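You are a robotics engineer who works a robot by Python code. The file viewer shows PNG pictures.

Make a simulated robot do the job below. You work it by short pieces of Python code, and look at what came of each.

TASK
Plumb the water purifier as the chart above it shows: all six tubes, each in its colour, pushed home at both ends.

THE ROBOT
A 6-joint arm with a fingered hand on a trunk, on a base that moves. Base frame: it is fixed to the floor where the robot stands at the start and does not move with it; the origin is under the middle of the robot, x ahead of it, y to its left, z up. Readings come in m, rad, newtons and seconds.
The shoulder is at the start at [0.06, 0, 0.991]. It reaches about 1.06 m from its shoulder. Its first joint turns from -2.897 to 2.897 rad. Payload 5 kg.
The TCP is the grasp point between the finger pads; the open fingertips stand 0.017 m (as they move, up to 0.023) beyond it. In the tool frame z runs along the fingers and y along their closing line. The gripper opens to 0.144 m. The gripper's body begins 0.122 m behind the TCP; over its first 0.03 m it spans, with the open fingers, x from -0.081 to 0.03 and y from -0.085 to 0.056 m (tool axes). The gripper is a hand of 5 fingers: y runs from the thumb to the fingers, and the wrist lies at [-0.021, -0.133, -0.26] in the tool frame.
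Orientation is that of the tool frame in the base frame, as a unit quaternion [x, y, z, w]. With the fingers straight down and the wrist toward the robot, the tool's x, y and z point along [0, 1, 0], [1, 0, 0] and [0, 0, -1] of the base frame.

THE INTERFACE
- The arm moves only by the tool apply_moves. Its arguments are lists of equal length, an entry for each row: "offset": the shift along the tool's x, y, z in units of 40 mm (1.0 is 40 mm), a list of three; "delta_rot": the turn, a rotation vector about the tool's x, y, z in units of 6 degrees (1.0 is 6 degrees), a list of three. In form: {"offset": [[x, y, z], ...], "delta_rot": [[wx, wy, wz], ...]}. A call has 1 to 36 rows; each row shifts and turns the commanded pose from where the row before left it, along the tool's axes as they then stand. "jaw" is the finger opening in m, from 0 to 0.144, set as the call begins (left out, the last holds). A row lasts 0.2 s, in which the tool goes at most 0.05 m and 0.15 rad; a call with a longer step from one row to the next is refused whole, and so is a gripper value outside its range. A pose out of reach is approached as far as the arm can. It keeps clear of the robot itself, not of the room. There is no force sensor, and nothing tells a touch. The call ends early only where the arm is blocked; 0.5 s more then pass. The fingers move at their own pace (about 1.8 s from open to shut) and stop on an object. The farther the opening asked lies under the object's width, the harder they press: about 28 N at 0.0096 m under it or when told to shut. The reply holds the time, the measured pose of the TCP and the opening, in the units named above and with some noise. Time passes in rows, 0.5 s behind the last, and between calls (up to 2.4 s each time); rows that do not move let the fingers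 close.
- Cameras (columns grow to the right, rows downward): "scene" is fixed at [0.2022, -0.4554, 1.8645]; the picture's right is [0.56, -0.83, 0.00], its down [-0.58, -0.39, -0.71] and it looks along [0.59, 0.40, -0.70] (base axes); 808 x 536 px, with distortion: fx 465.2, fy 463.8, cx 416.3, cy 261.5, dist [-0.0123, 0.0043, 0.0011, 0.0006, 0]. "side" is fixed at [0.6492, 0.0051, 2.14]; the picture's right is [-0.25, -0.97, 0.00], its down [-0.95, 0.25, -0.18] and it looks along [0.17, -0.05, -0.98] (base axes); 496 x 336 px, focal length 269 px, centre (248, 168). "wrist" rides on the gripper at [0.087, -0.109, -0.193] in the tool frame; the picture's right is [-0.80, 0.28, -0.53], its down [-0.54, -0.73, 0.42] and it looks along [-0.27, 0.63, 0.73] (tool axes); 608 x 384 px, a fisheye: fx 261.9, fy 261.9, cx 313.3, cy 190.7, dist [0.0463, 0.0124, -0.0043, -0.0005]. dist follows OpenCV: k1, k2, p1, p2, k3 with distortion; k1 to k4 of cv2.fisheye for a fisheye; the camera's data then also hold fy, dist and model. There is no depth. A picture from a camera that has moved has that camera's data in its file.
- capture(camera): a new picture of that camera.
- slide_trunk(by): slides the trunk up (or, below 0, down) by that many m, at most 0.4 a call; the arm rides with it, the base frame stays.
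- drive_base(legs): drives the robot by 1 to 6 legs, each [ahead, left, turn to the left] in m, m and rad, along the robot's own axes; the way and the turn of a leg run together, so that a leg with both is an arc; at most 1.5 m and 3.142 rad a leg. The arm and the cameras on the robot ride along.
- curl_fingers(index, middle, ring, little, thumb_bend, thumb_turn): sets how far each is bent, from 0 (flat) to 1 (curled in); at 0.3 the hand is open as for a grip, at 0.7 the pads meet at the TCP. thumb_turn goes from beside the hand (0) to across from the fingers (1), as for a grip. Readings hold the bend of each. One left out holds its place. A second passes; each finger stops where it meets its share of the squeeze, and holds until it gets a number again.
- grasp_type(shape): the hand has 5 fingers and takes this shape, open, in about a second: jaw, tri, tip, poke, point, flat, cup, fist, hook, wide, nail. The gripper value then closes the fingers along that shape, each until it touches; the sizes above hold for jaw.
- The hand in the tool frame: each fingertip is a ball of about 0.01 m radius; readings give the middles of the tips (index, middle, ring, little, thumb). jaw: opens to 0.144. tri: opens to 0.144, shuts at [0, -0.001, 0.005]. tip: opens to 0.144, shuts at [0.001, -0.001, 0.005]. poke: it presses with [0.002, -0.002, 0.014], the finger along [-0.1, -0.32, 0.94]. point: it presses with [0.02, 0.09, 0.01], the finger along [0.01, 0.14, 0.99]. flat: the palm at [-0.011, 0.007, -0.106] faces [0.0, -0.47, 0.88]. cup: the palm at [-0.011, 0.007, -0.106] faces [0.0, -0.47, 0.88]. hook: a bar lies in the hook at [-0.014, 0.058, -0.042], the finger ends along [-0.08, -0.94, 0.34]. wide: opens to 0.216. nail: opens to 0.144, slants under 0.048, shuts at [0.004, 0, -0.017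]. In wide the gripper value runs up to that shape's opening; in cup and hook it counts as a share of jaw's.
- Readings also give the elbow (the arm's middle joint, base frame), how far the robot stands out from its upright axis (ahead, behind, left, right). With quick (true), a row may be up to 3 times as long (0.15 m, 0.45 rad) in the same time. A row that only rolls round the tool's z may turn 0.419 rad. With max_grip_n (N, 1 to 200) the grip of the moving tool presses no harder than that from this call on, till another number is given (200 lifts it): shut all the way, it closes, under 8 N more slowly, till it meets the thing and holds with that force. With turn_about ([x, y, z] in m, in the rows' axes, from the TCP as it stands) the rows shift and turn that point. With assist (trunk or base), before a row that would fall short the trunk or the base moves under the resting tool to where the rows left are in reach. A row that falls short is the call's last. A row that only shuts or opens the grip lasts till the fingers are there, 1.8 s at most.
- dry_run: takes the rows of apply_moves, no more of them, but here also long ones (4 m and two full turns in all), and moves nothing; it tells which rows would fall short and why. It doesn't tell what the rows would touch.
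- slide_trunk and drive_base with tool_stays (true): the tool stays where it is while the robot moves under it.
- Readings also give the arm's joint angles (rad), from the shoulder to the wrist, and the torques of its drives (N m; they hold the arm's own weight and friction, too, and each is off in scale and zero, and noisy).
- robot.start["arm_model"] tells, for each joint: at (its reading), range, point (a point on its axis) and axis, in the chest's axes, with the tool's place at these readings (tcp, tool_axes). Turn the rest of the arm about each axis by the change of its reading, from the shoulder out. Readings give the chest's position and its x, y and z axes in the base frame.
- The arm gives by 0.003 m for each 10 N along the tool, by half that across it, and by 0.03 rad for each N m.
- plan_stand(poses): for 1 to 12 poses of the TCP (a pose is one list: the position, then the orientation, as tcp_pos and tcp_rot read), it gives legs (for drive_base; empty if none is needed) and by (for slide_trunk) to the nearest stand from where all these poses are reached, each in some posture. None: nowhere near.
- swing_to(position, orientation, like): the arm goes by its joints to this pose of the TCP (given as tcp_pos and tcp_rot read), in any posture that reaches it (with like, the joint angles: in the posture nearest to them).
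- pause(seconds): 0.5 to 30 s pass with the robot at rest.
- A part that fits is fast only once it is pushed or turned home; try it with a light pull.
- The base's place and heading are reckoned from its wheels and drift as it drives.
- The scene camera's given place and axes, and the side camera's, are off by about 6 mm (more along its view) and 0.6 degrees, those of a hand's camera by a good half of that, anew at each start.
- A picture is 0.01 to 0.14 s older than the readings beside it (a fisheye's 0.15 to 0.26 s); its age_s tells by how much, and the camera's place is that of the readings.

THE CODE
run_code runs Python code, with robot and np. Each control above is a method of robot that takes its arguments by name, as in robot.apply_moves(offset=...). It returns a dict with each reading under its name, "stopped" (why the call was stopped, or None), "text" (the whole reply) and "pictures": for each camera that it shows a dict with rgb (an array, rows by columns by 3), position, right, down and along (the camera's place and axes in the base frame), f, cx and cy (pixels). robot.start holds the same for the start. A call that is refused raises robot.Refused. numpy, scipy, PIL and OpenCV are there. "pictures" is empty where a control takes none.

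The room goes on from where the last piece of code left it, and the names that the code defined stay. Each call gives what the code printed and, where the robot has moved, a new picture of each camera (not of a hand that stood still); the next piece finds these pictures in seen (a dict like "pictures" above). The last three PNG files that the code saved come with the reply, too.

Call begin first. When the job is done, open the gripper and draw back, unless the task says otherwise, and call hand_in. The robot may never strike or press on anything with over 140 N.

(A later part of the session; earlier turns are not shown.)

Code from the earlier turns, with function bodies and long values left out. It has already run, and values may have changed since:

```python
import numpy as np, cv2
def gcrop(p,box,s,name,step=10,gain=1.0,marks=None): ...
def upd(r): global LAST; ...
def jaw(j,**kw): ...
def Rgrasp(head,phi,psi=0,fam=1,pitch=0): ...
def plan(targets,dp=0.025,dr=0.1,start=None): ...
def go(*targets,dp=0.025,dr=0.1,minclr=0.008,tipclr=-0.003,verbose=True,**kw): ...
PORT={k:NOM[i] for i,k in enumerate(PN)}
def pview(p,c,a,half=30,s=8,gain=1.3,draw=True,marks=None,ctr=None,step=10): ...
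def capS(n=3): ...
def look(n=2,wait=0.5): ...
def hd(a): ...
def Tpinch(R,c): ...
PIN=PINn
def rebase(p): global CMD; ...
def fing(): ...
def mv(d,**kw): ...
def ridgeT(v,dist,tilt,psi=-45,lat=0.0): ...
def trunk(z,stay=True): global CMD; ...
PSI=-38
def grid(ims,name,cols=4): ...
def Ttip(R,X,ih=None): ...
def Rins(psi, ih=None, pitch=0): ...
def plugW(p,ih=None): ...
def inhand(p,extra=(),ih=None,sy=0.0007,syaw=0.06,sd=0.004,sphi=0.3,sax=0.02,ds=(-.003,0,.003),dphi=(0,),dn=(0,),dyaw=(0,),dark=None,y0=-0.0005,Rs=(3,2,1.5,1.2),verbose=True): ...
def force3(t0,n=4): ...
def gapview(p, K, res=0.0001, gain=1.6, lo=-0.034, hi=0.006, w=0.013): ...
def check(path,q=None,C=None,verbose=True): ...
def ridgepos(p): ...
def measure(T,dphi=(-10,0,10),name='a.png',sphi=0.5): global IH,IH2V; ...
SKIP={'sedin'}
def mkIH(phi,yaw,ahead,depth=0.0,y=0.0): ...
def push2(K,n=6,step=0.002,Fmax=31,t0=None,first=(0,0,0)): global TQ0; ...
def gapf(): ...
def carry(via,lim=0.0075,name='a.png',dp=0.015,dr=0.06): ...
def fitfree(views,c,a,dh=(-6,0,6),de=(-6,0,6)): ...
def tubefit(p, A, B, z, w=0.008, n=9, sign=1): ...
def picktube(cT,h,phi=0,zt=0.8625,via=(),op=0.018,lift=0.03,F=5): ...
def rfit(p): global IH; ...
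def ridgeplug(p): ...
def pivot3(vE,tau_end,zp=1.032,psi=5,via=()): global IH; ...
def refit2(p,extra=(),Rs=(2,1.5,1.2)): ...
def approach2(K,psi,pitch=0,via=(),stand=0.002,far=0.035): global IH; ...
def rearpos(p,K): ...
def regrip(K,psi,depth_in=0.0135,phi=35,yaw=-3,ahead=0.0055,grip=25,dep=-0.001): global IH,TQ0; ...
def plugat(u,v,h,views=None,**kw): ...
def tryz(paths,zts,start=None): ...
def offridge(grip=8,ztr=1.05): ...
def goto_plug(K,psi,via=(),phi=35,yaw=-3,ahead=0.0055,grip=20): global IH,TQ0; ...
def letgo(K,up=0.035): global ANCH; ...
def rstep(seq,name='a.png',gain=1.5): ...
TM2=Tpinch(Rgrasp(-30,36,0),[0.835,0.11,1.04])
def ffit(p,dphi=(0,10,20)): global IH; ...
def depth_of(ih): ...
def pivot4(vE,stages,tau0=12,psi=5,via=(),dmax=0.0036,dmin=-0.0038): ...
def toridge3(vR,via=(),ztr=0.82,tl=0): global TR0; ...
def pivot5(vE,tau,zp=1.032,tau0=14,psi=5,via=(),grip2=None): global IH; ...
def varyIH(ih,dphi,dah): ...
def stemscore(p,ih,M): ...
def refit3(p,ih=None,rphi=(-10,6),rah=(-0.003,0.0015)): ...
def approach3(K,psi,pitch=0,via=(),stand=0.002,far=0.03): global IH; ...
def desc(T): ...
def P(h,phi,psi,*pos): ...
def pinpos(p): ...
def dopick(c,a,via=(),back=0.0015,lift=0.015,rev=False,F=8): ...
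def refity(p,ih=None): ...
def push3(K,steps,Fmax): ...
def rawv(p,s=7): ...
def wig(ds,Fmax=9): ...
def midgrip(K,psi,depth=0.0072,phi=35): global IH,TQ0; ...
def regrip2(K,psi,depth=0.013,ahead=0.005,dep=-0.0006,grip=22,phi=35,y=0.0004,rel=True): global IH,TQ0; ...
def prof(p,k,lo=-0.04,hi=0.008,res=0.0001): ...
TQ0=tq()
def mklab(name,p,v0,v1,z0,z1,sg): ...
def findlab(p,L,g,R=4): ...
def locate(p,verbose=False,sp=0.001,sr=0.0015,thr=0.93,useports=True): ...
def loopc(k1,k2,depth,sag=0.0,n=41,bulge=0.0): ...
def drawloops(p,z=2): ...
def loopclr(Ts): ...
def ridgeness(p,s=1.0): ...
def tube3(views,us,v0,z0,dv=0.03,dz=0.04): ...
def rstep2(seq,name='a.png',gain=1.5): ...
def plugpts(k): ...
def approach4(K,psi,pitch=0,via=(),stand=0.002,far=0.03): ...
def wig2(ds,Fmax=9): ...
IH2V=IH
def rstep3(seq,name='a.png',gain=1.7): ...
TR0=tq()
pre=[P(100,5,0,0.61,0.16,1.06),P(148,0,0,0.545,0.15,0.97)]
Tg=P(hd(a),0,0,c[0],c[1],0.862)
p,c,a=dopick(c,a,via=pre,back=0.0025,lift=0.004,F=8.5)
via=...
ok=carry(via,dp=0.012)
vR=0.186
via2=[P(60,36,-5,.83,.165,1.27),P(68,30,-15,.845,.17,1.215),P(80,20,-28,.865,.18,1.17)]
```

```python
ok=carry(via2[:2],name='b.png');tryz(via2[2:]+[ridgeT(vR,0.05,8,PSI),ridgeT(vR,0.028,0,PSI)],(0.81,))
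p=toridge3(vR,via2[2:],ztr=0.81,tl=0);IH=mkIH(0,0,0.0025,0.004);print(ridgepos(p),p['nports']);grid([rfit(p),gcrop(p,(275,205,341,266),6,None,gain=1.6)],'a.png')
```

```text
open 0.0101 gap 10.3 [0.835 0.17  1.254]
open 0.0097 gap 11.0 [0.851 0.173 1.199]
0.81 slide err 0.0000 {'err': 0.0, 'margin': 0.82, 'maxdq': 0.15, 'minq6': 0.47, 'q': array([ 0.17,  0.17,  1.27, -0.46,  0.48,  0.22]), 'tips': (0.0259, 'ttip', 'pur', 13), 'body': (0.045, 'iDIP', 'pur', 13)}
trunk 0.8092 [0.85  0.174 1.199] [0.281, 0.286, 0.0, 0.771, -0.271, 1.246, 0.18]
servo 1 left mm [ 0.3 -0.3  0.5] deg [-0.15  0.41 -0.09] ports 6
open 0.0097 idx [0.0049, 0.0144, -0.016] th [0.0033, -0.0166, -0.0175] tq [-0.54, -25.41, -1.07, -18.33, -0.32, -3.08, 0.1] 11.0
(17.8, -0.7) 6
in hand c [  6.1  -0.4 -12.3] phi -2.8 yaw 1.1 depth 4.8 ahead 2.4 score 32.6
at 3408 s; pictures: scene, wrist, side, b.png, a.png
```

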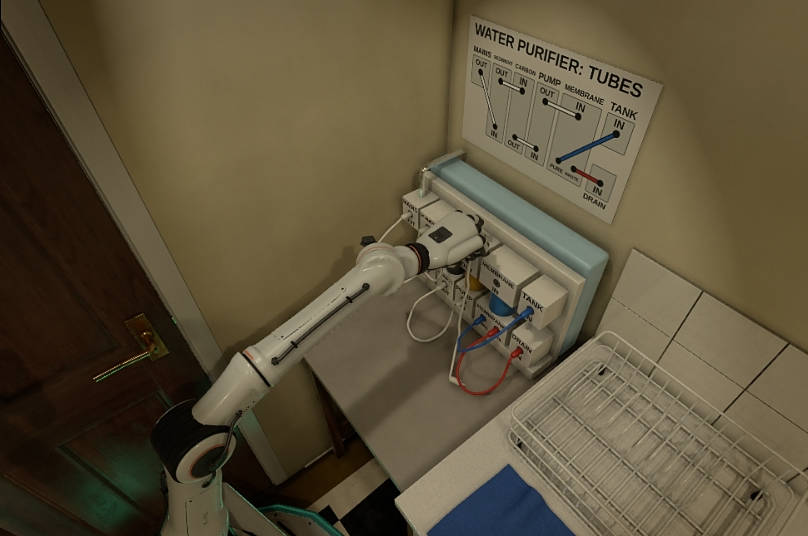

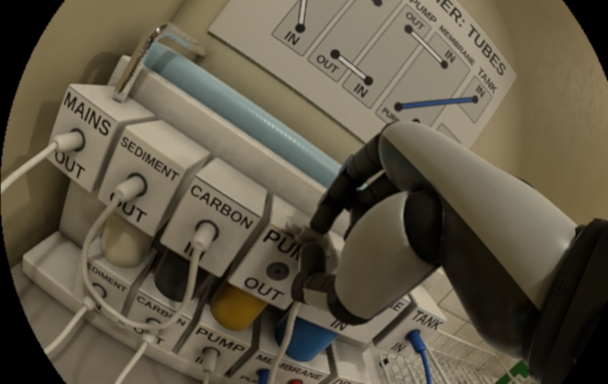

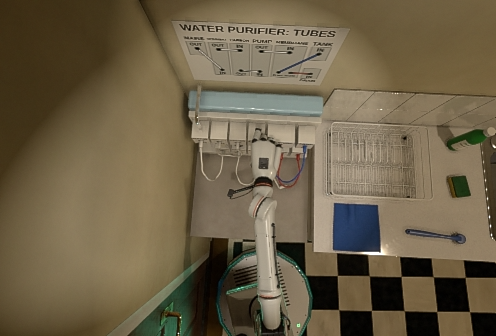

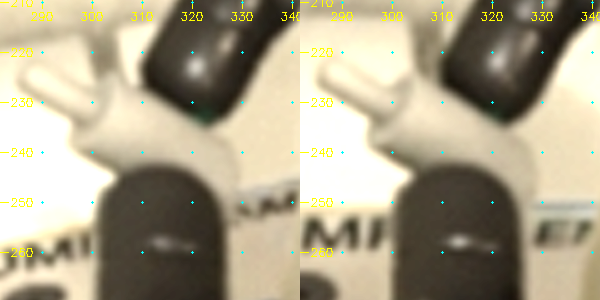

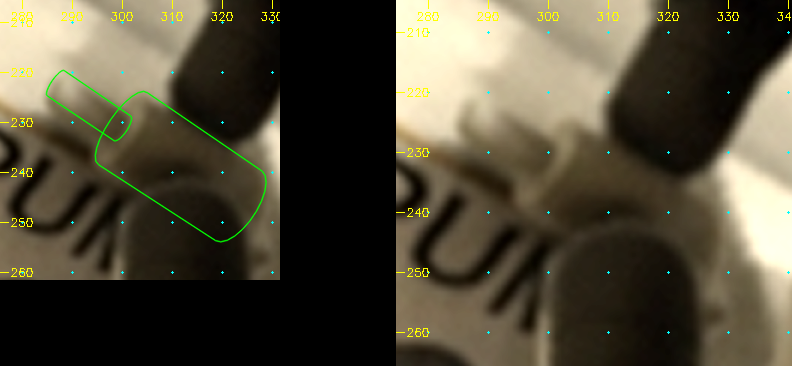

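```python
p=rstep2([(0,12.5,vR,0.9),(0,9.5,vR,0.9),(0,7.6,vR,0.8)]);print(force3(TR0,1)[0])
```

```text
tilt 0 cmd 12.5: d 12.4 lat 2.1 v 185.8 open 9.8 gap 11.0 | [0.0049, 0.0144, -0.016] [0.0033, -0.0166, -0.0175] in hand c [  6.1  -0.5 -12.5] phi -1.3 yaw 1.7 depth 4.6 ahead 2.5 score 28.5
tilt 0 cmd 9.5: d 11.8 lat 2.1 v 186.1 open 10.2 gap 10.5 | [0.0049, 0.0144, -0.016] [0.0033, -0.0161, -0.018] in hand c [  5.9  -0.3 -13.2] phi 1.0 yaw 2.7 depth 3.8 ahead 2.4 score 29.5
tilt 0 cmd 7.6: d 11.4 lat 2.2 v 186.0 open 11.0 gap 10.5 | [0.0049, 0.0144, -0.016] [0.0033, -0.0161, -0.018] in hand c [  5.8  -0.  -13.2] phi 0.3 yaw 1.6 depth 3.7 ahead 2.4 score 26.7
[-2.3  0.6  4.2]
at 3412 s; pictures: scene, wrist, side, a.png
```

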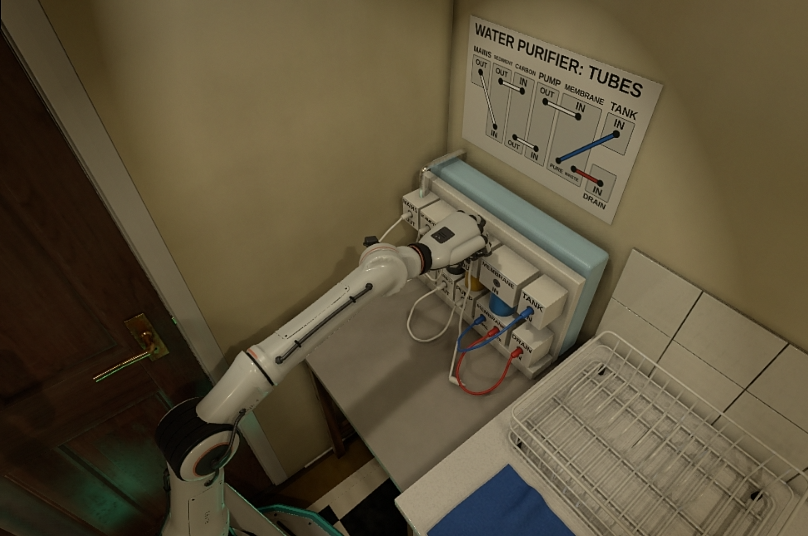

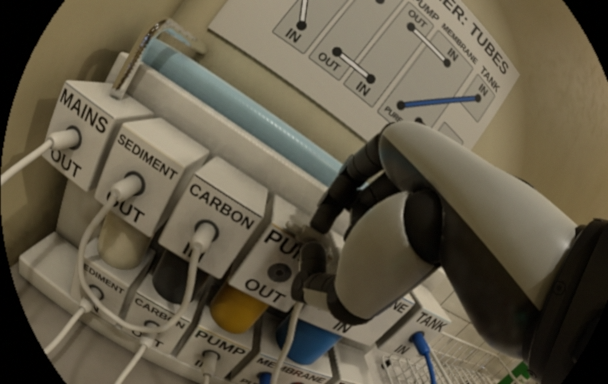

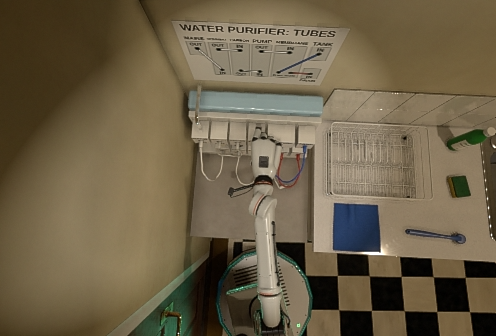

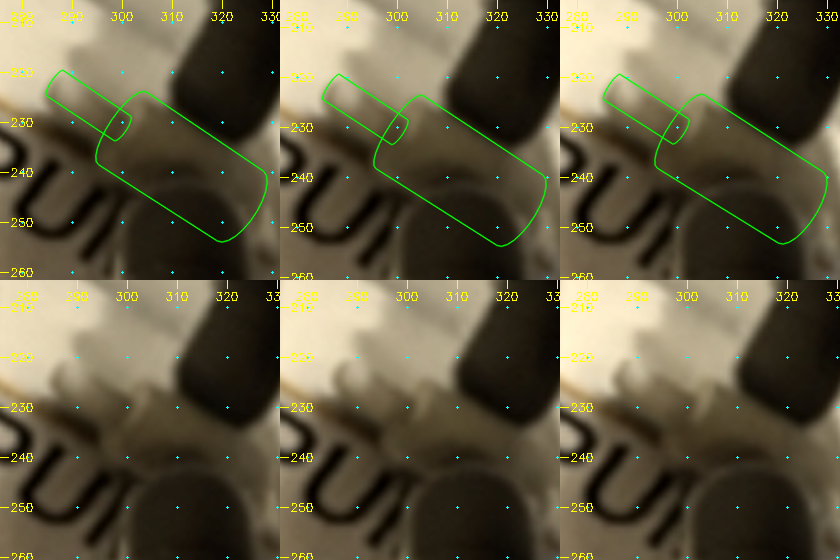

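```python
p=rstep2([(8,7,vR,0.0),(15,6.4,vR,-0.3)]);print(force3(TR0,1)[0])
```

```text
tilt 8 cmd 7.0: d 9.6 lat 1.3 v 185.8 open 11.1 gap 11.2 | [0.005, 0.0151, -0.0162] [0.004, -0.0161, -0.0175] in hand c [  6.3   0.3 -15.1] phi 9.0 yaw 1.0 depth 1.5 ahead 3.1 score 34.6
tilt 15 cmd 6.4: d 8.9 lat 0.6 v 185.5 open 11.1 gap 10.2 | [0.0049, 0.0131, -0.017] [0.0032, -0.0171, -0.0175] in hand c [  6.9  -1.4 -17.7] phi 11.7 yaw -2.0 depth -1.4 ahead 3.2 score 34.4
[ 0.2 -2.   2.9]
at 3416 s; pictures: scene, wrist, side, a.png
```

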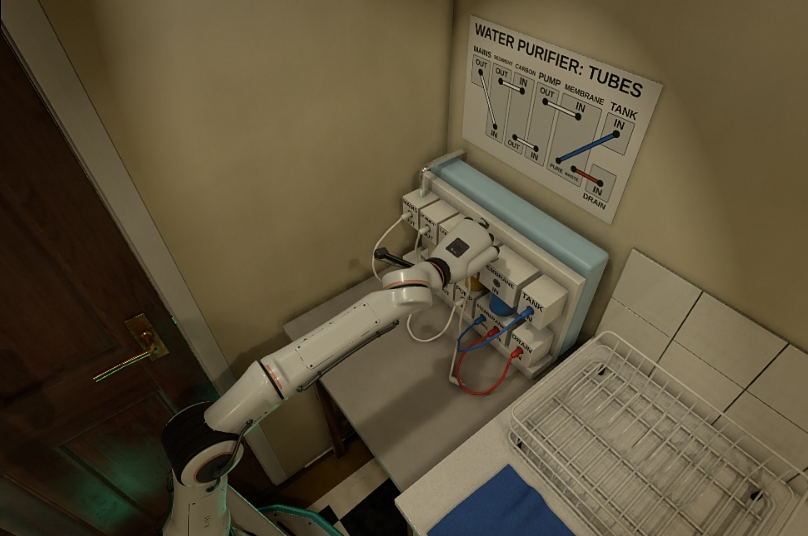

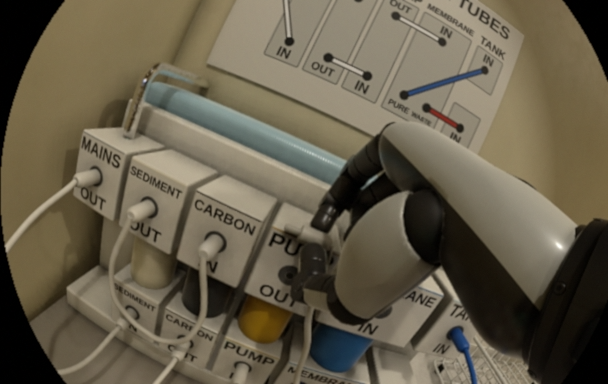

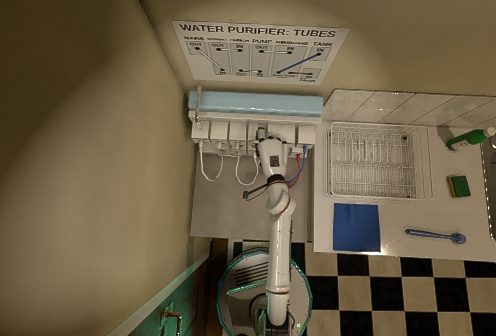

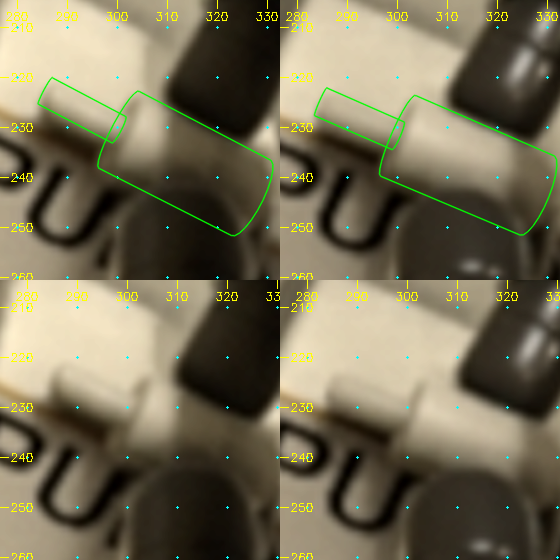

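```python
p=rstep2([(17,5.2,vR,-0.4)]);d=ridgepos(p)
if d[0]>8.0: p=rstep2([(16,4.3,vR,-0.4)])
print(force3(TR0,1)[0])
```

```text
tilt 17 cmd 5.2: d 7.5 lat 1.0 v 185.8 open 11.2 gap 10.2 | [0.0049, 0.0131, -0.017] [0.0032, -0.0171, -0.0175] in hand c [  7.   -1.3 -18.4] phi 14.8 yaw -3.4 depth -2.3 ahead 3.1 score 31.0
deep enough
[ 1.5 -2.1  3.1]
at 3417 s; pictures: scene, wrist, side, a.png
```

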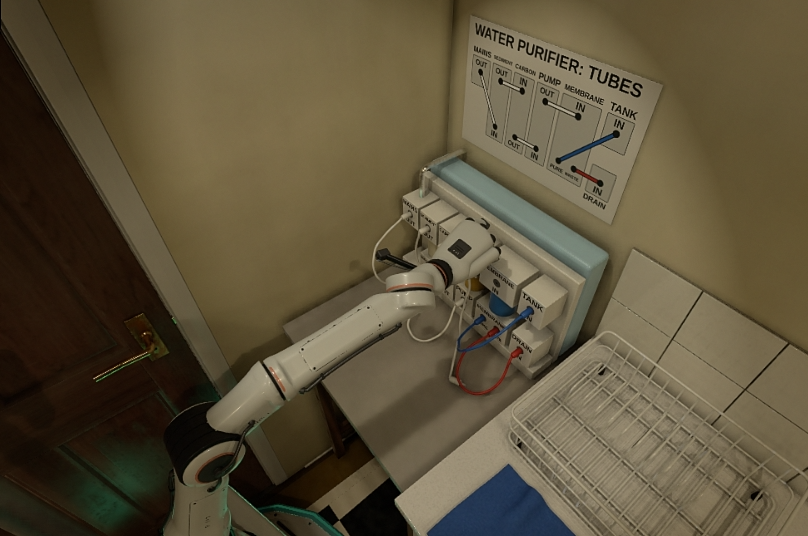

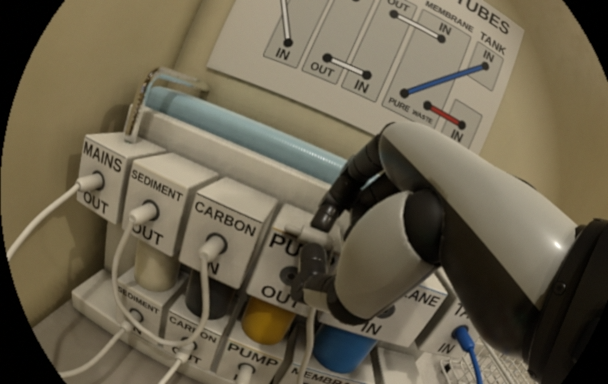

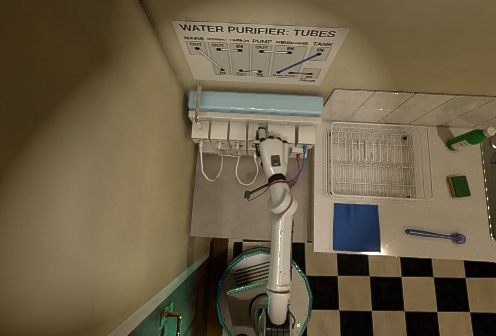

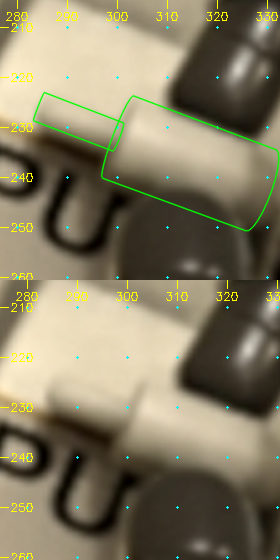

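```python
IH=mkIH(15,-2,0.003,0.0,-0.0004);offridge();ok=carry([P(75,25,-22,.85,.18,1.17)]);trunk(0.95)
via=[P(60,30,-12,.82,.16,1.22),P(50,32,-5,.78,.15,1.275),P(50,32,-5,.70,.19,1.275)];check(plan(via));ok=carry(via)
```

```text
open 0.0089 idx [0.0052, 0.0138, -0.0163] th [0.0032, -0.0171, -0.0175] tq [-0.75, -25.15, -0.97, -17.53, 1.01, -2.37, 0.03] 10.9
in hand c [  6.4  -1.2 -16.8] phi 14.8 yaw -5.2 depth -0.5 ahead 2.9 score 30.7
open 0.0089 gap 10.9 [0.858 0.182 1.155]
trunk 0.9477 [0.857 0.183 1.155] [0.271, 0.063, 0.0, 1.566, 0.091, 0.475, 0.098]
{'err': np.float64(0.0), 'margin': np.float64(1.03), 'maxdq': np.float64(0.12), 'minq6': np.float64(0.55), 'q': array([ 0.08, -0.2 ,  1.49, -0.65,  1.19,  0.82]), 'tips': (0.0837, 'itip', 'pur', 0), 'body': (0.0881, 'iDIP', 'pur', 0)}
open 0.0089 gap 10.9 [0.826 0.163 1.204]
open 0.0089 gap 10.9 [0.785 0.153 1.259]
open 0.0089 gap 10.9 [0.705 0.193 1.259]
at 3434 s; pictures: scene, wrist, side, b.png, a.png
```

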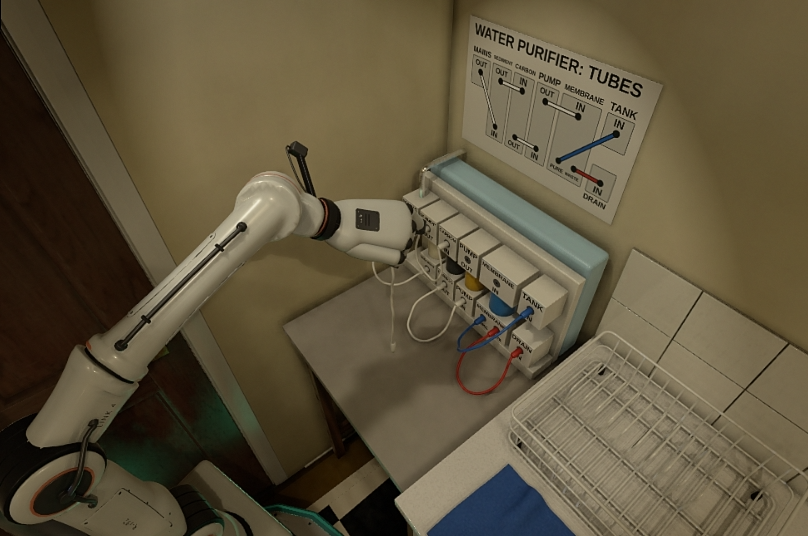

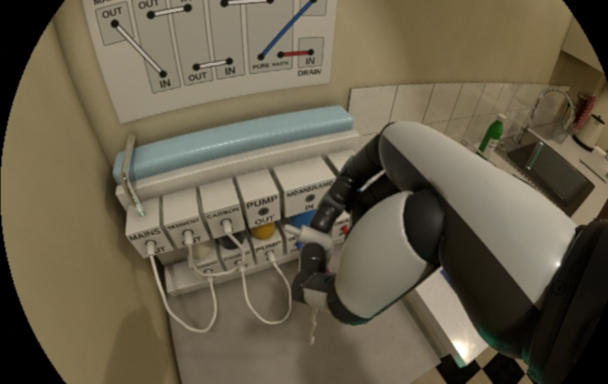

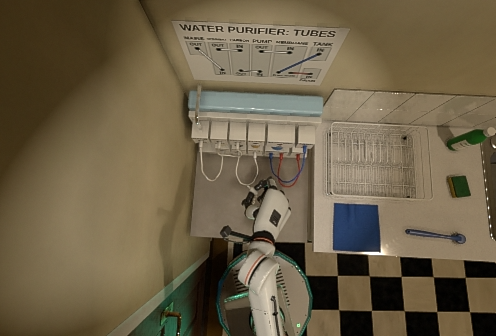

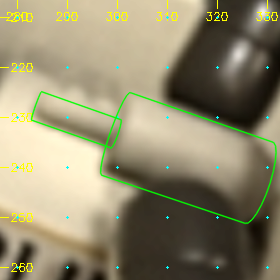

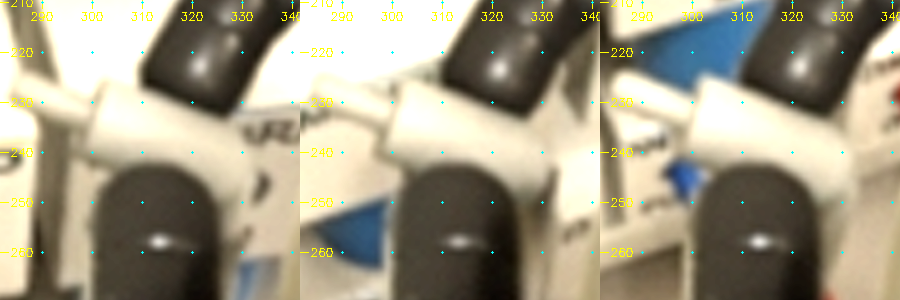

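```python
via=[P(50,32,-5,.655,.228,1.23),P(48,32,-5,.70,.218,1.203),P(40,32,-4,.76,.195,1.155),P(20,33,-2,.80,.16,1.10),P(0,34,0,.805,.135,1.07)]
tryz([P(50,32,-5,.625,.235,1.25)]+via+[TM2],(0.95,1.0));print(loopclr(plan(via)))
go(P(50,32,-5,.625,.235,1.25),dp=0.01,verbose=False);upd(robot.pause(seconds=3))
go(*via,dp=0.008,dr=0.05,verbose=False);print(fing())
IH=mkIH(13,-2,0.003,0.0003,-0.0003);p=measure(TM2,dphi=(-6,0,6))
```

```text
0.95 slide err 0.0000 {'err': 0.0, 'margin': 0.81, 'maxdq': 0.08, 'minq6': 1.0, 'q': array([-0.03,  0.62,  1.03, -1.54,  2.05,  1.95]), 'tips': (0.0614, 'ttip', 'pur', 40), 'body': (0.0503, 'tIP', 'pur', 40)}
1.0 slide err 0.0000 {'err': 0.0, 'margin': 0.7, 'maxdq': 0.08, 'minq6': 0.88, 'q': array([-0.03,  0.62,  1.14, -1.48,  1.94,  2.1 ]), 'tips': (0.0614, 'ttip', 'pur', 40), 'body': (0.0503, 'tIP', 'pur', 40)}
{'blue': (0.07, 'mPIP'), 'red': (0.149, 'itip'), 'cp': (0.149, 'ttip'), 'ms': (0.191, 'tIP'), 'carbplug': (0.105, 'tIP')}
open 0.0090 idx [0.0052, 0.0138, -0.0163] th [0.0032, -0.0161, -0.0179] tq [-0.34, -23.73, -0.92, -16.2, -2.79, -1.2, -0.04]
open 0.0087 idx [0.0052, 0.0138, -0.0163] th [0.0032, -0.0161, -0.0179] tq [-0.36, -31.59, -0.94, -14.44, -2.95, -1.4, -0.04] ports 5
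in hand c [  6.2  -0.8 -16.2] phi 13.3 yaw -2.7 depth 0.1 ahead 2.8 score 73.6
at 3454 s; pictures: scene, wrist, side, a.png
```

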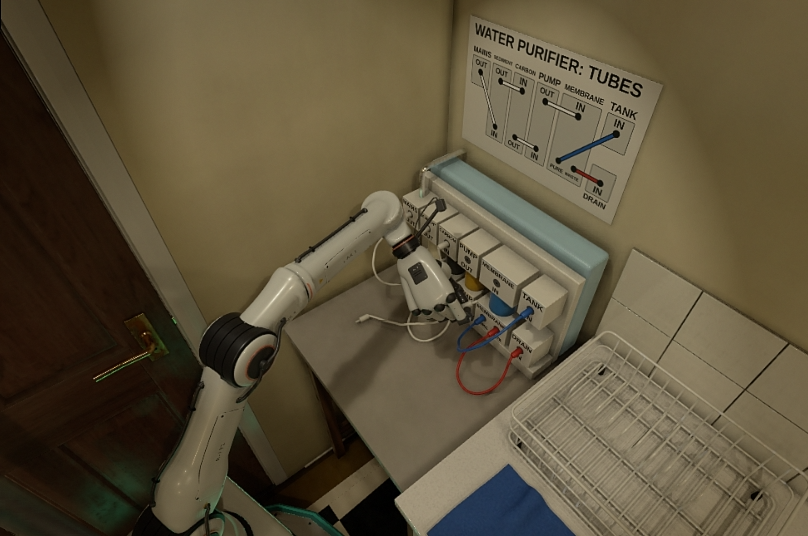

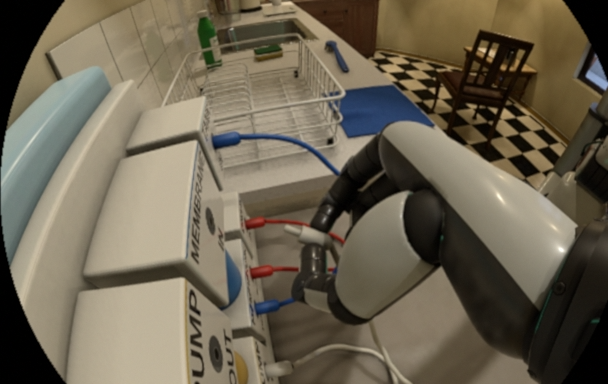

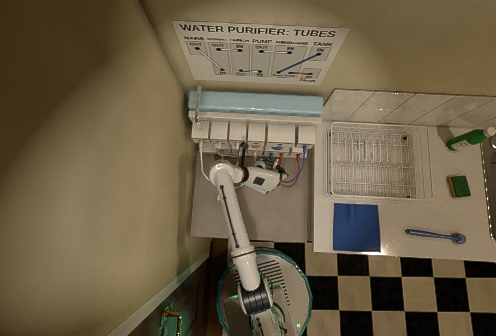

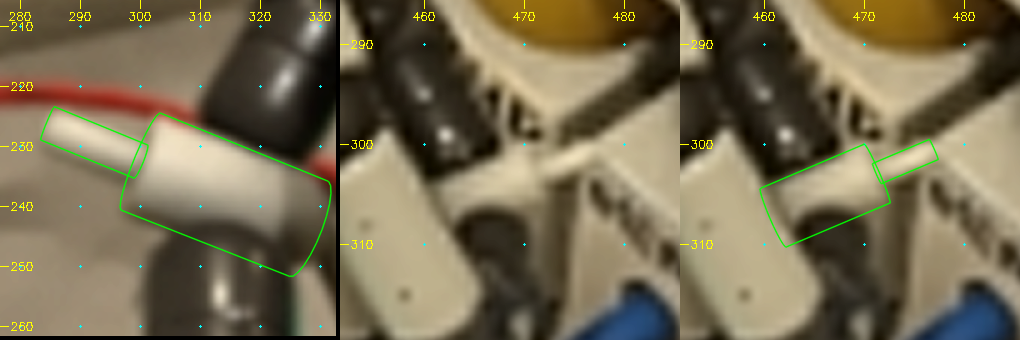

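```python
trunk(1.07);pivot5(0.125,41,via=[Tpinch(Rgrasp(-10,20,3),[0.845,0.12,1.03])],grip2=11)
TM4=TM2.copy();TM4[:3,3]+=[-0.075,0.02,-0.012]
def measure2(T,f0):
    global IH,IH2V
    go(T,dp=0.012,dr=0.06,verbose=False);p=look(4);rebase(p);ps=capS(12);print(fing(),p['nports']);R_=[];ah=(IH[0]-PIN)@IH[1]
    for dn,f in ((-0.001,f0+4),(0.0003,f0),(0.0015,f0-5)):
        R_.append(inhand(p,[ps],ih=mkIH(f,-2,ah,dn,0.0),dphi=(-3,3),ds=(-.001,.001),dn=(-.001,.001),sphi=.5,syaw=.2,sy=.002,Rs=(1.5,1.2,1.0)))
    c_t=np.mean([r[0][0] for r in R_],0);a_t=np.mean([r[0][1] for r in R_],0);IH=IH2V=(c_t,a_t/np.linalg.norm(a_t));c,a=plugW(p)
    grid([pview(p,c,a,28,6,gain=1.4),pview(ps,c,a,14,14,gain=1.5,draw=False),pview(ps,c,a,14,14,gain=1.5)],'a.png',4);return p
p=measure2(TM4,31)
```

```text
trunk 1.0703 [0.842 0.105 1.023] [-0.028, 0.663, 0.0, 1.253, -1.414, 1.803, 2.278]
servo 1 left mm [-0.3  0.7 -0.2] deg [ 0.14  0.05 -0.  ] ports 4
pinch [0.8932 0.1268 1.0322] open 7.7 gap 6.0
open 0.0044 idx [0.0053, 0.0119, -0.0159] th [0.0032, -0.0139, -0.0187] tq [0.22, -26.92, -1.05, -12.78, -2.45, -0.17, -0.09] 8
in hand c [  5.4   0.1 -14.5] phi 33.6 yaw -2.9 depth 1.0 ahead 2.9 score 76.2
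in hand c [  5.3  -0.2 -14.3] phi 33.2 yaw -2.4 depth 1.3 ahead 3.0 score 77.2
in hand c [  5.3  -0.3 -14.2] phi 32.8 yaw -1.8 depth 1.3 ahead 3.0 score 77.4
at 3474 s; pictures: scene, wrist, side, b.png, a.png
```

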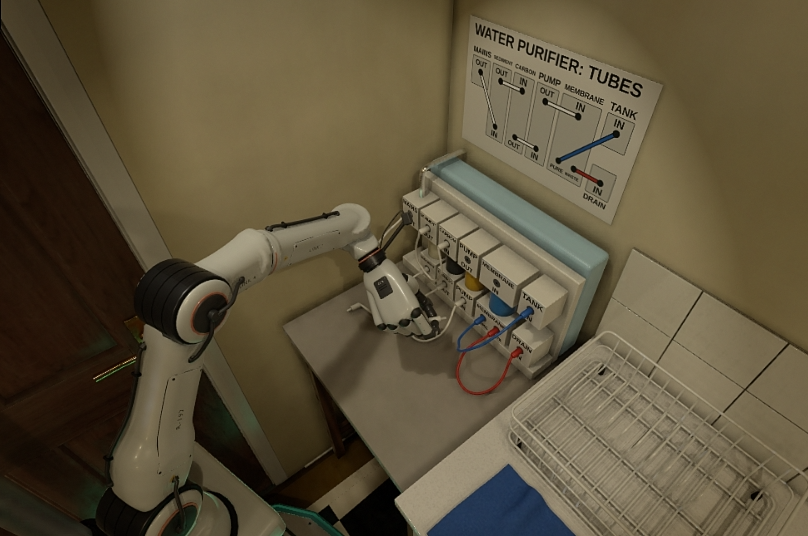

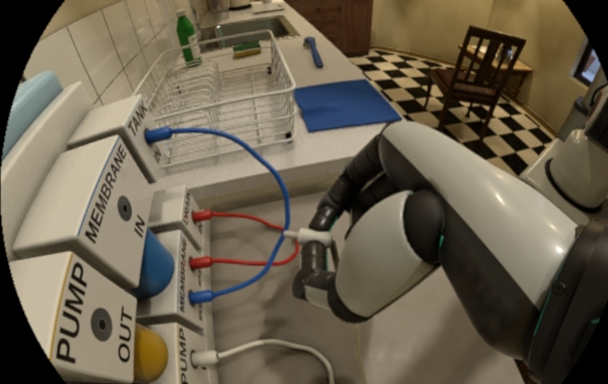

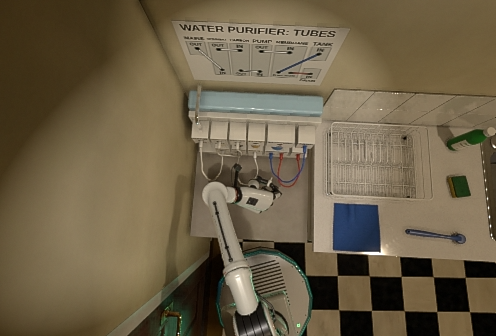

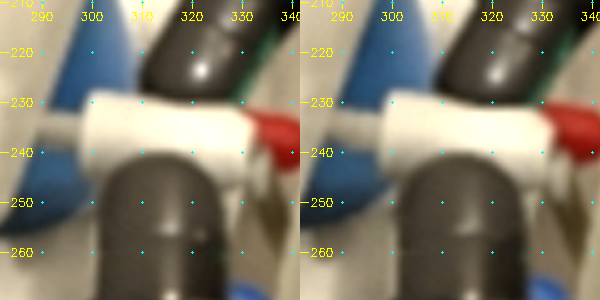

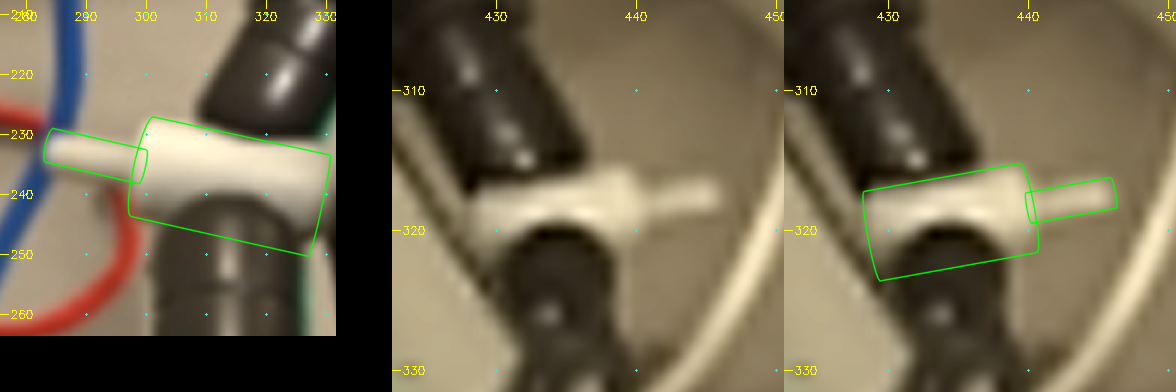

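```python
K='pumpout';psi=16
R=Rins(psi,pitch=1);Ts=[P(-12,33,8,0.83,0.165,1.06),Ttip(R,PORT[K]-[0.03,0,0]),Ttip(R,PORT[K]+[0.016,0,0])];print(loopclr(plan(Ts)))
p=approach4(K,psi,pitch=1,via=Ts[:1]);grid([gapview(p,K)],'c.png')
```

```text
{'blue': (0.06, 'iDIP'), 'red': (0.132, 'itip'), 'cp': (0.122, 'tIP'), 'ms': (0.16, 'flange'), 'carbplug': (0.019, 'tIP')}
{'err': np.float64(0.0), 'margin': np.float64(0.6), 'maxdq': np.float64(0.09), 'minq6': np.float64(1.23), 'q': array([ 0.01,  0.53,  1.28, -0.98,  1.27,  2.06]), 'tips': (0.0103, 'ttip', 'pur', 8), 'body': (0.0134, 'iDIP', 'pur', 8)}
stem fit dphi 0.5 dahead 0.9 score 162
score 164 dy -0.9 dyaw 2 dah 0.6
servo 2 left mm [0.  0.6 0.4] deg [ 0.22 -0.12 -0.06] ports 5
servo 3 left mm [ 0.   0.9 -0.3] deg [ 0.14 -0.03 -0.06] ports 2
locate [('memin', 0.95), ('PUMP', 0.94)] corr mm [0.6 0.6 0.5] deg [-0.03  0.02  0.01] res [0.5 0.2]
tip-port [-2.  -0.9  0.3] pitch 1.0 open 0.0045 idx [0.0053, 0.0119, -0.0159] th [0.0036, -0.0148, -0.0178] tq [-0.32, -29.78, -0.88, -15.65, -2.01, -1.19, -0.13]
score 146 dy 0.6 dyaw 1 dah 0.6
at 3486 s; pictures: scene, wrist, side, a.png, b.png, c.png
```

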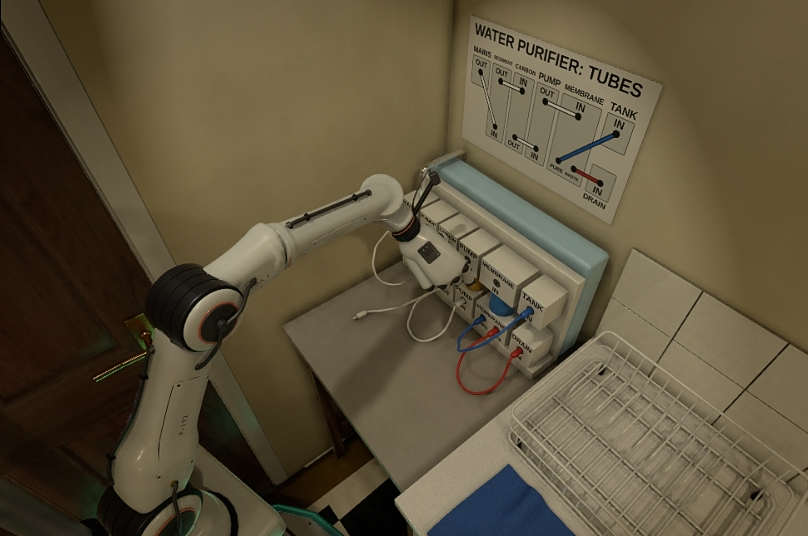

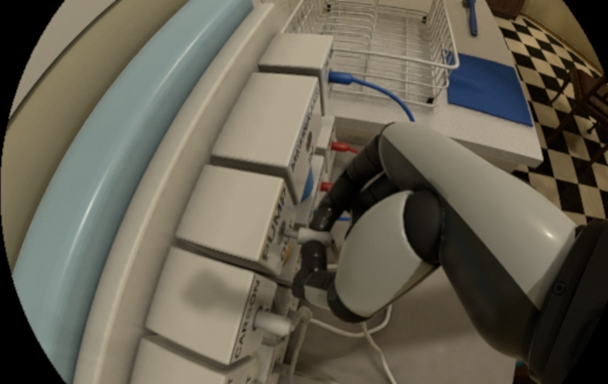

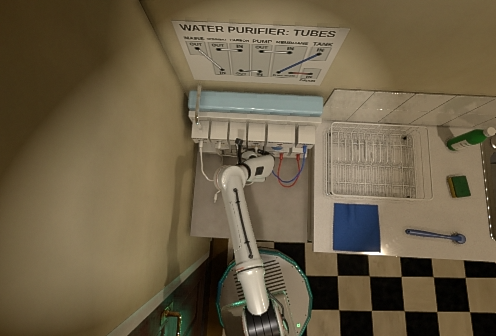

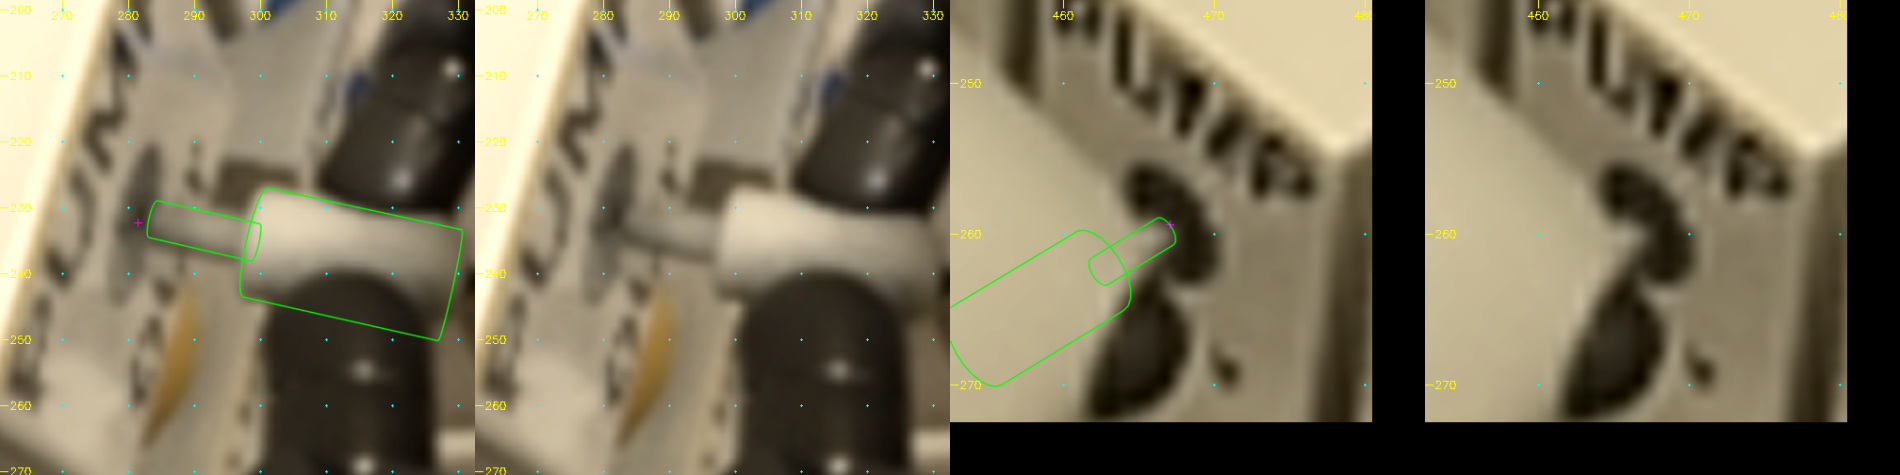

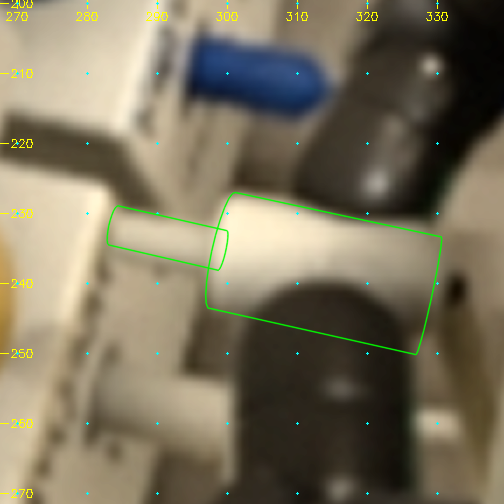

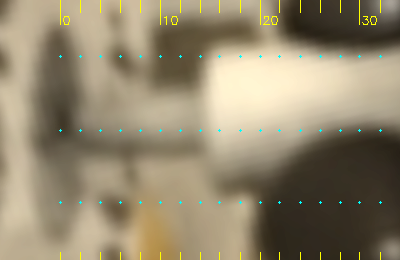

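```python
rebase(p);jaw(0.0,max_grip_n=13);upd(robot.pause(seconds=0.6));mv([0,0.0013,0.0002],dp=0.002,minclr=0.0);p=look(3);print(fing(),pinpos(p));grid([rawv(p),gapview(p,K)],'b.png')
SKIP.add(K);p=push2(K,n=7,step=0.0014,Fmax=4.2);print(force3(TQ0,2)[0])
```

```text
open 0.0048 idx [0.0053, 0.0117, -0.0158] th [0.0031, -0.0143, -0.0181] tq [-0.45, -30.36, -1.03, -15.63, -1.98, -1.21, -0.05] [-31.7   0.6   1.2]
0 [-0.4  0.2  0.2] F -0.4 open 0.0048 x 0.0053 0.0031
1 [ 1.3  0.  -0.4] F 0.1 open 0.0048 x 0.0053 0.0031
2 [1.9 1.1 0.9] F 2.3 open 0.0048 x 0.0053 0.0031
3 [3.2 0.4 0.3] F 3.5 open 0.0048 x 0.0053 0.0031
4 [ 4.4 -0.1 -0.3] F 4.4 open 0.0049 x 0.0053 0.0031
[-3.7 -1.4 -0.9]
at 3495 s; pictures: scene, wrist, side, b.png, a.png
```

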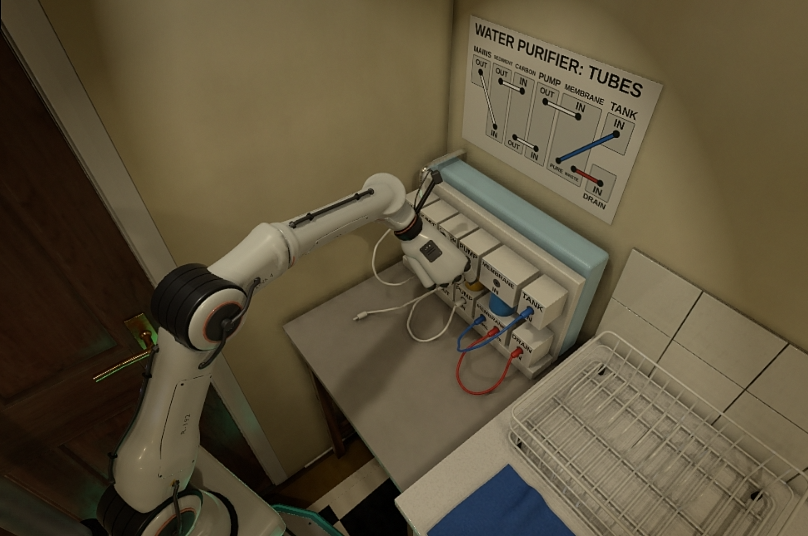

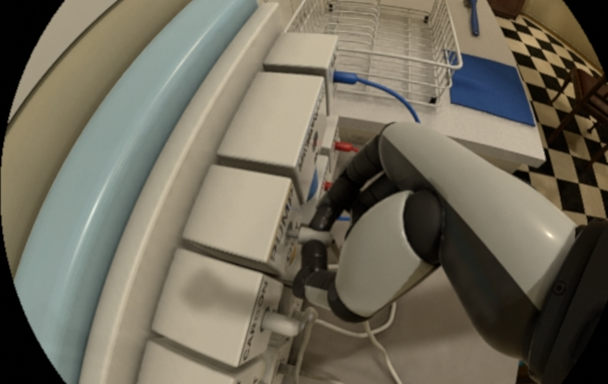

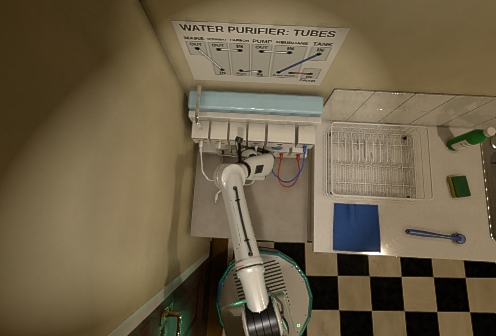

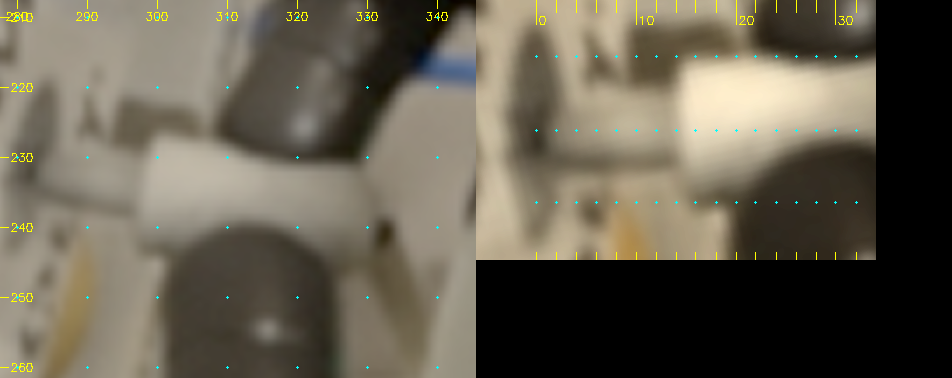

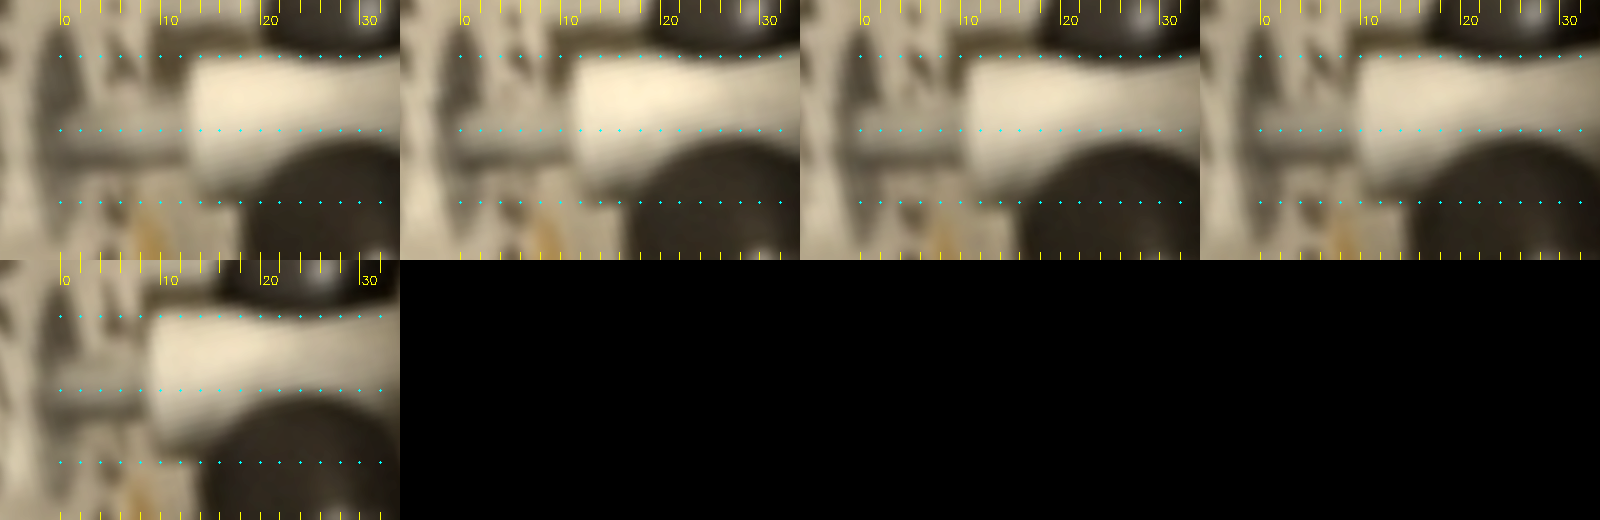

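```python
p=wig2([(1.0,0,0.4),(1.0,0,0.4),(1.0,0,0.3),(1.0,0,0),(1.0,0,0)],Fmax=6.3)
```

```text
(1.0, 0, 0.4) [-24.1   0.6   0.9] [-2.9 -1.6 -1.7] 0.0048 1
(1.0, 0, 0.4) [-24.1   0.6   0.9] [-3.1 -0.8 -1.6] 0.0048 1
(1.0, 0, 0.3) [-23.    1.4   1.8] [-3.7 -1.3 -1.6] 0.0049 1
(1.0, 0, 0) [-22.5   0.9   1.7] [-4.5 -1.5 -2.3] 0.0049 1
(1.0, 0, 0) [-22.    0.8   1.2] [-6.1 -1.6 -2.3] 0.0048 1
at 3502 s; pictures: scene, wrist, side, a.png
```

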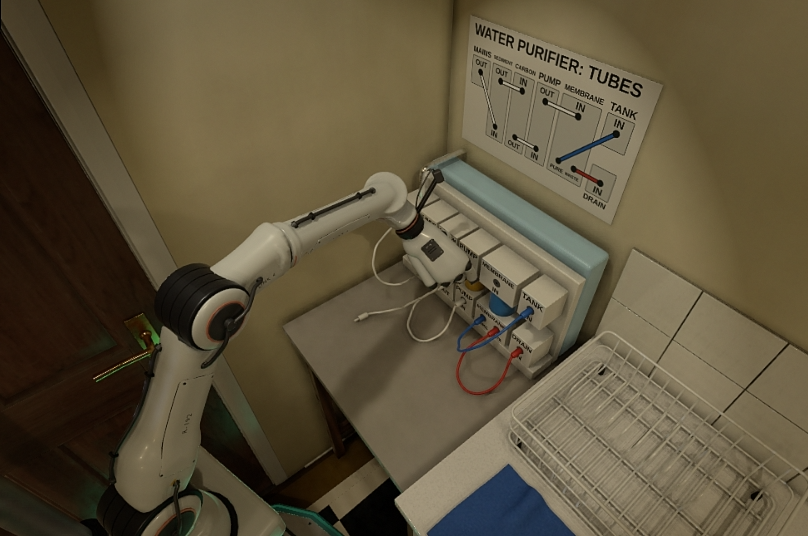

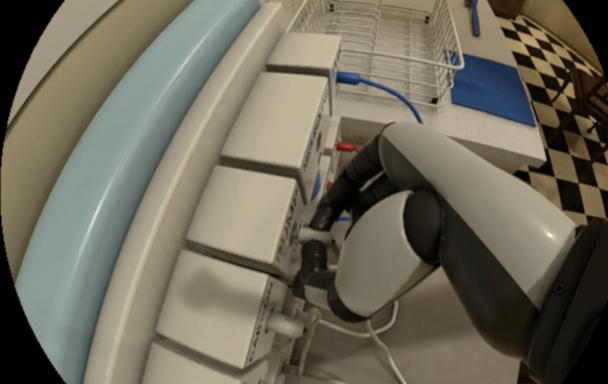

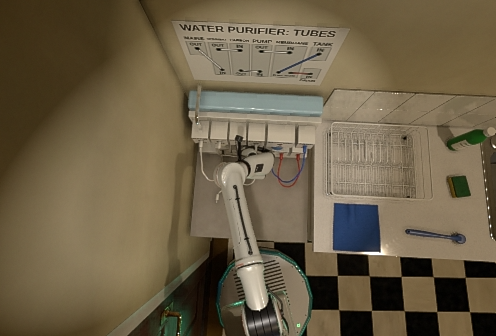

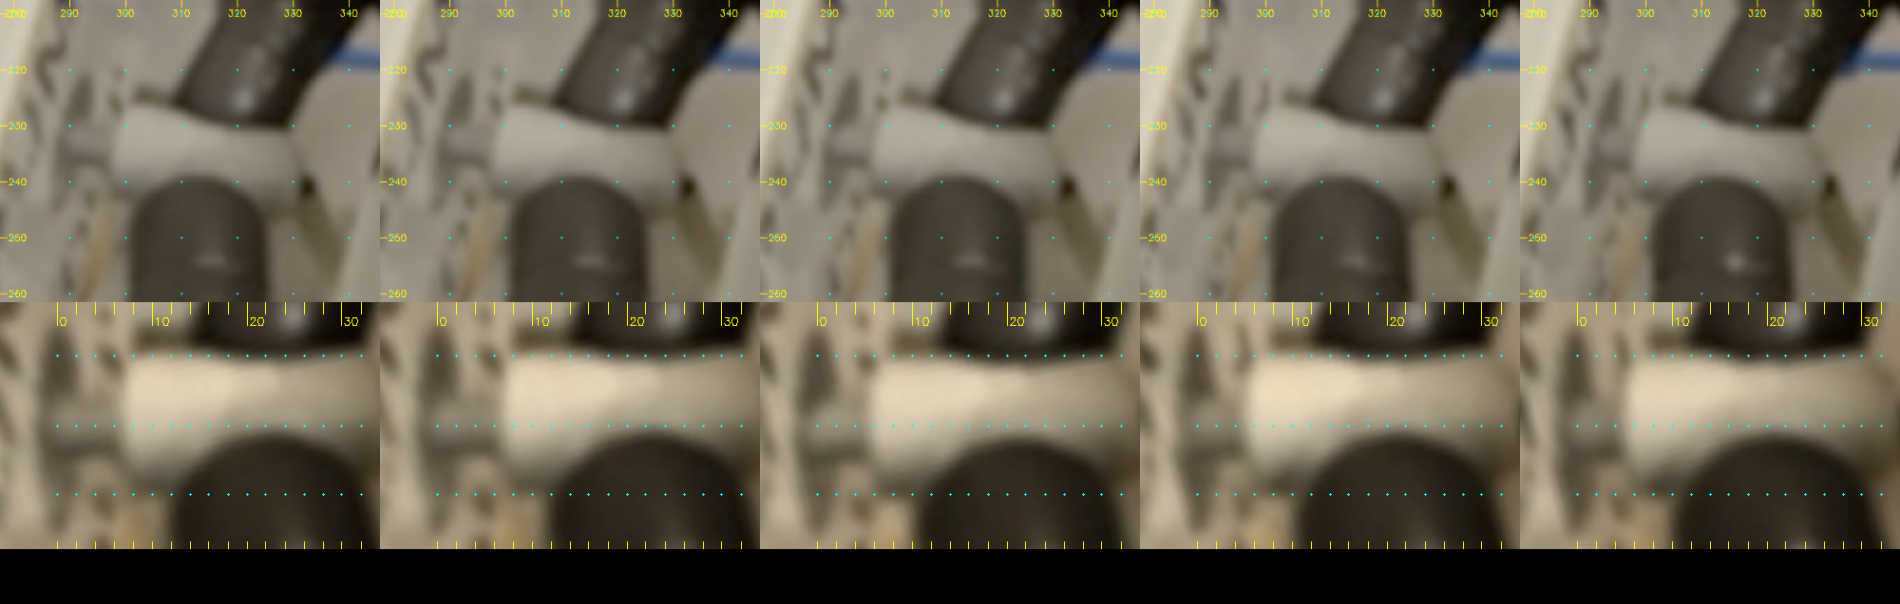

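```python
p=regrip2(K,psi,depth=0.009,grip=23,y=0.0008);print(p['nports'])
```

```text
3.3 
servo 3 left mm [ 0.7 -0.2  0.4] deg [ 0.03 -0.   -0.16] ports 1
[-23.6   1.2  -0.7]
open 0.0076 idx [0.0057, 0.0125, -0.0164] th [0.0033, -0.016, -0.0182] tq [-1.36, -29.71, -0.98, -15.95, -1.92, -1.13, -0.08] [-1.2 -0.8  0.6] [-23.2   0.9  -0.6]
1
at 3514 s; pictures: scene, wrist, side, b.png
```

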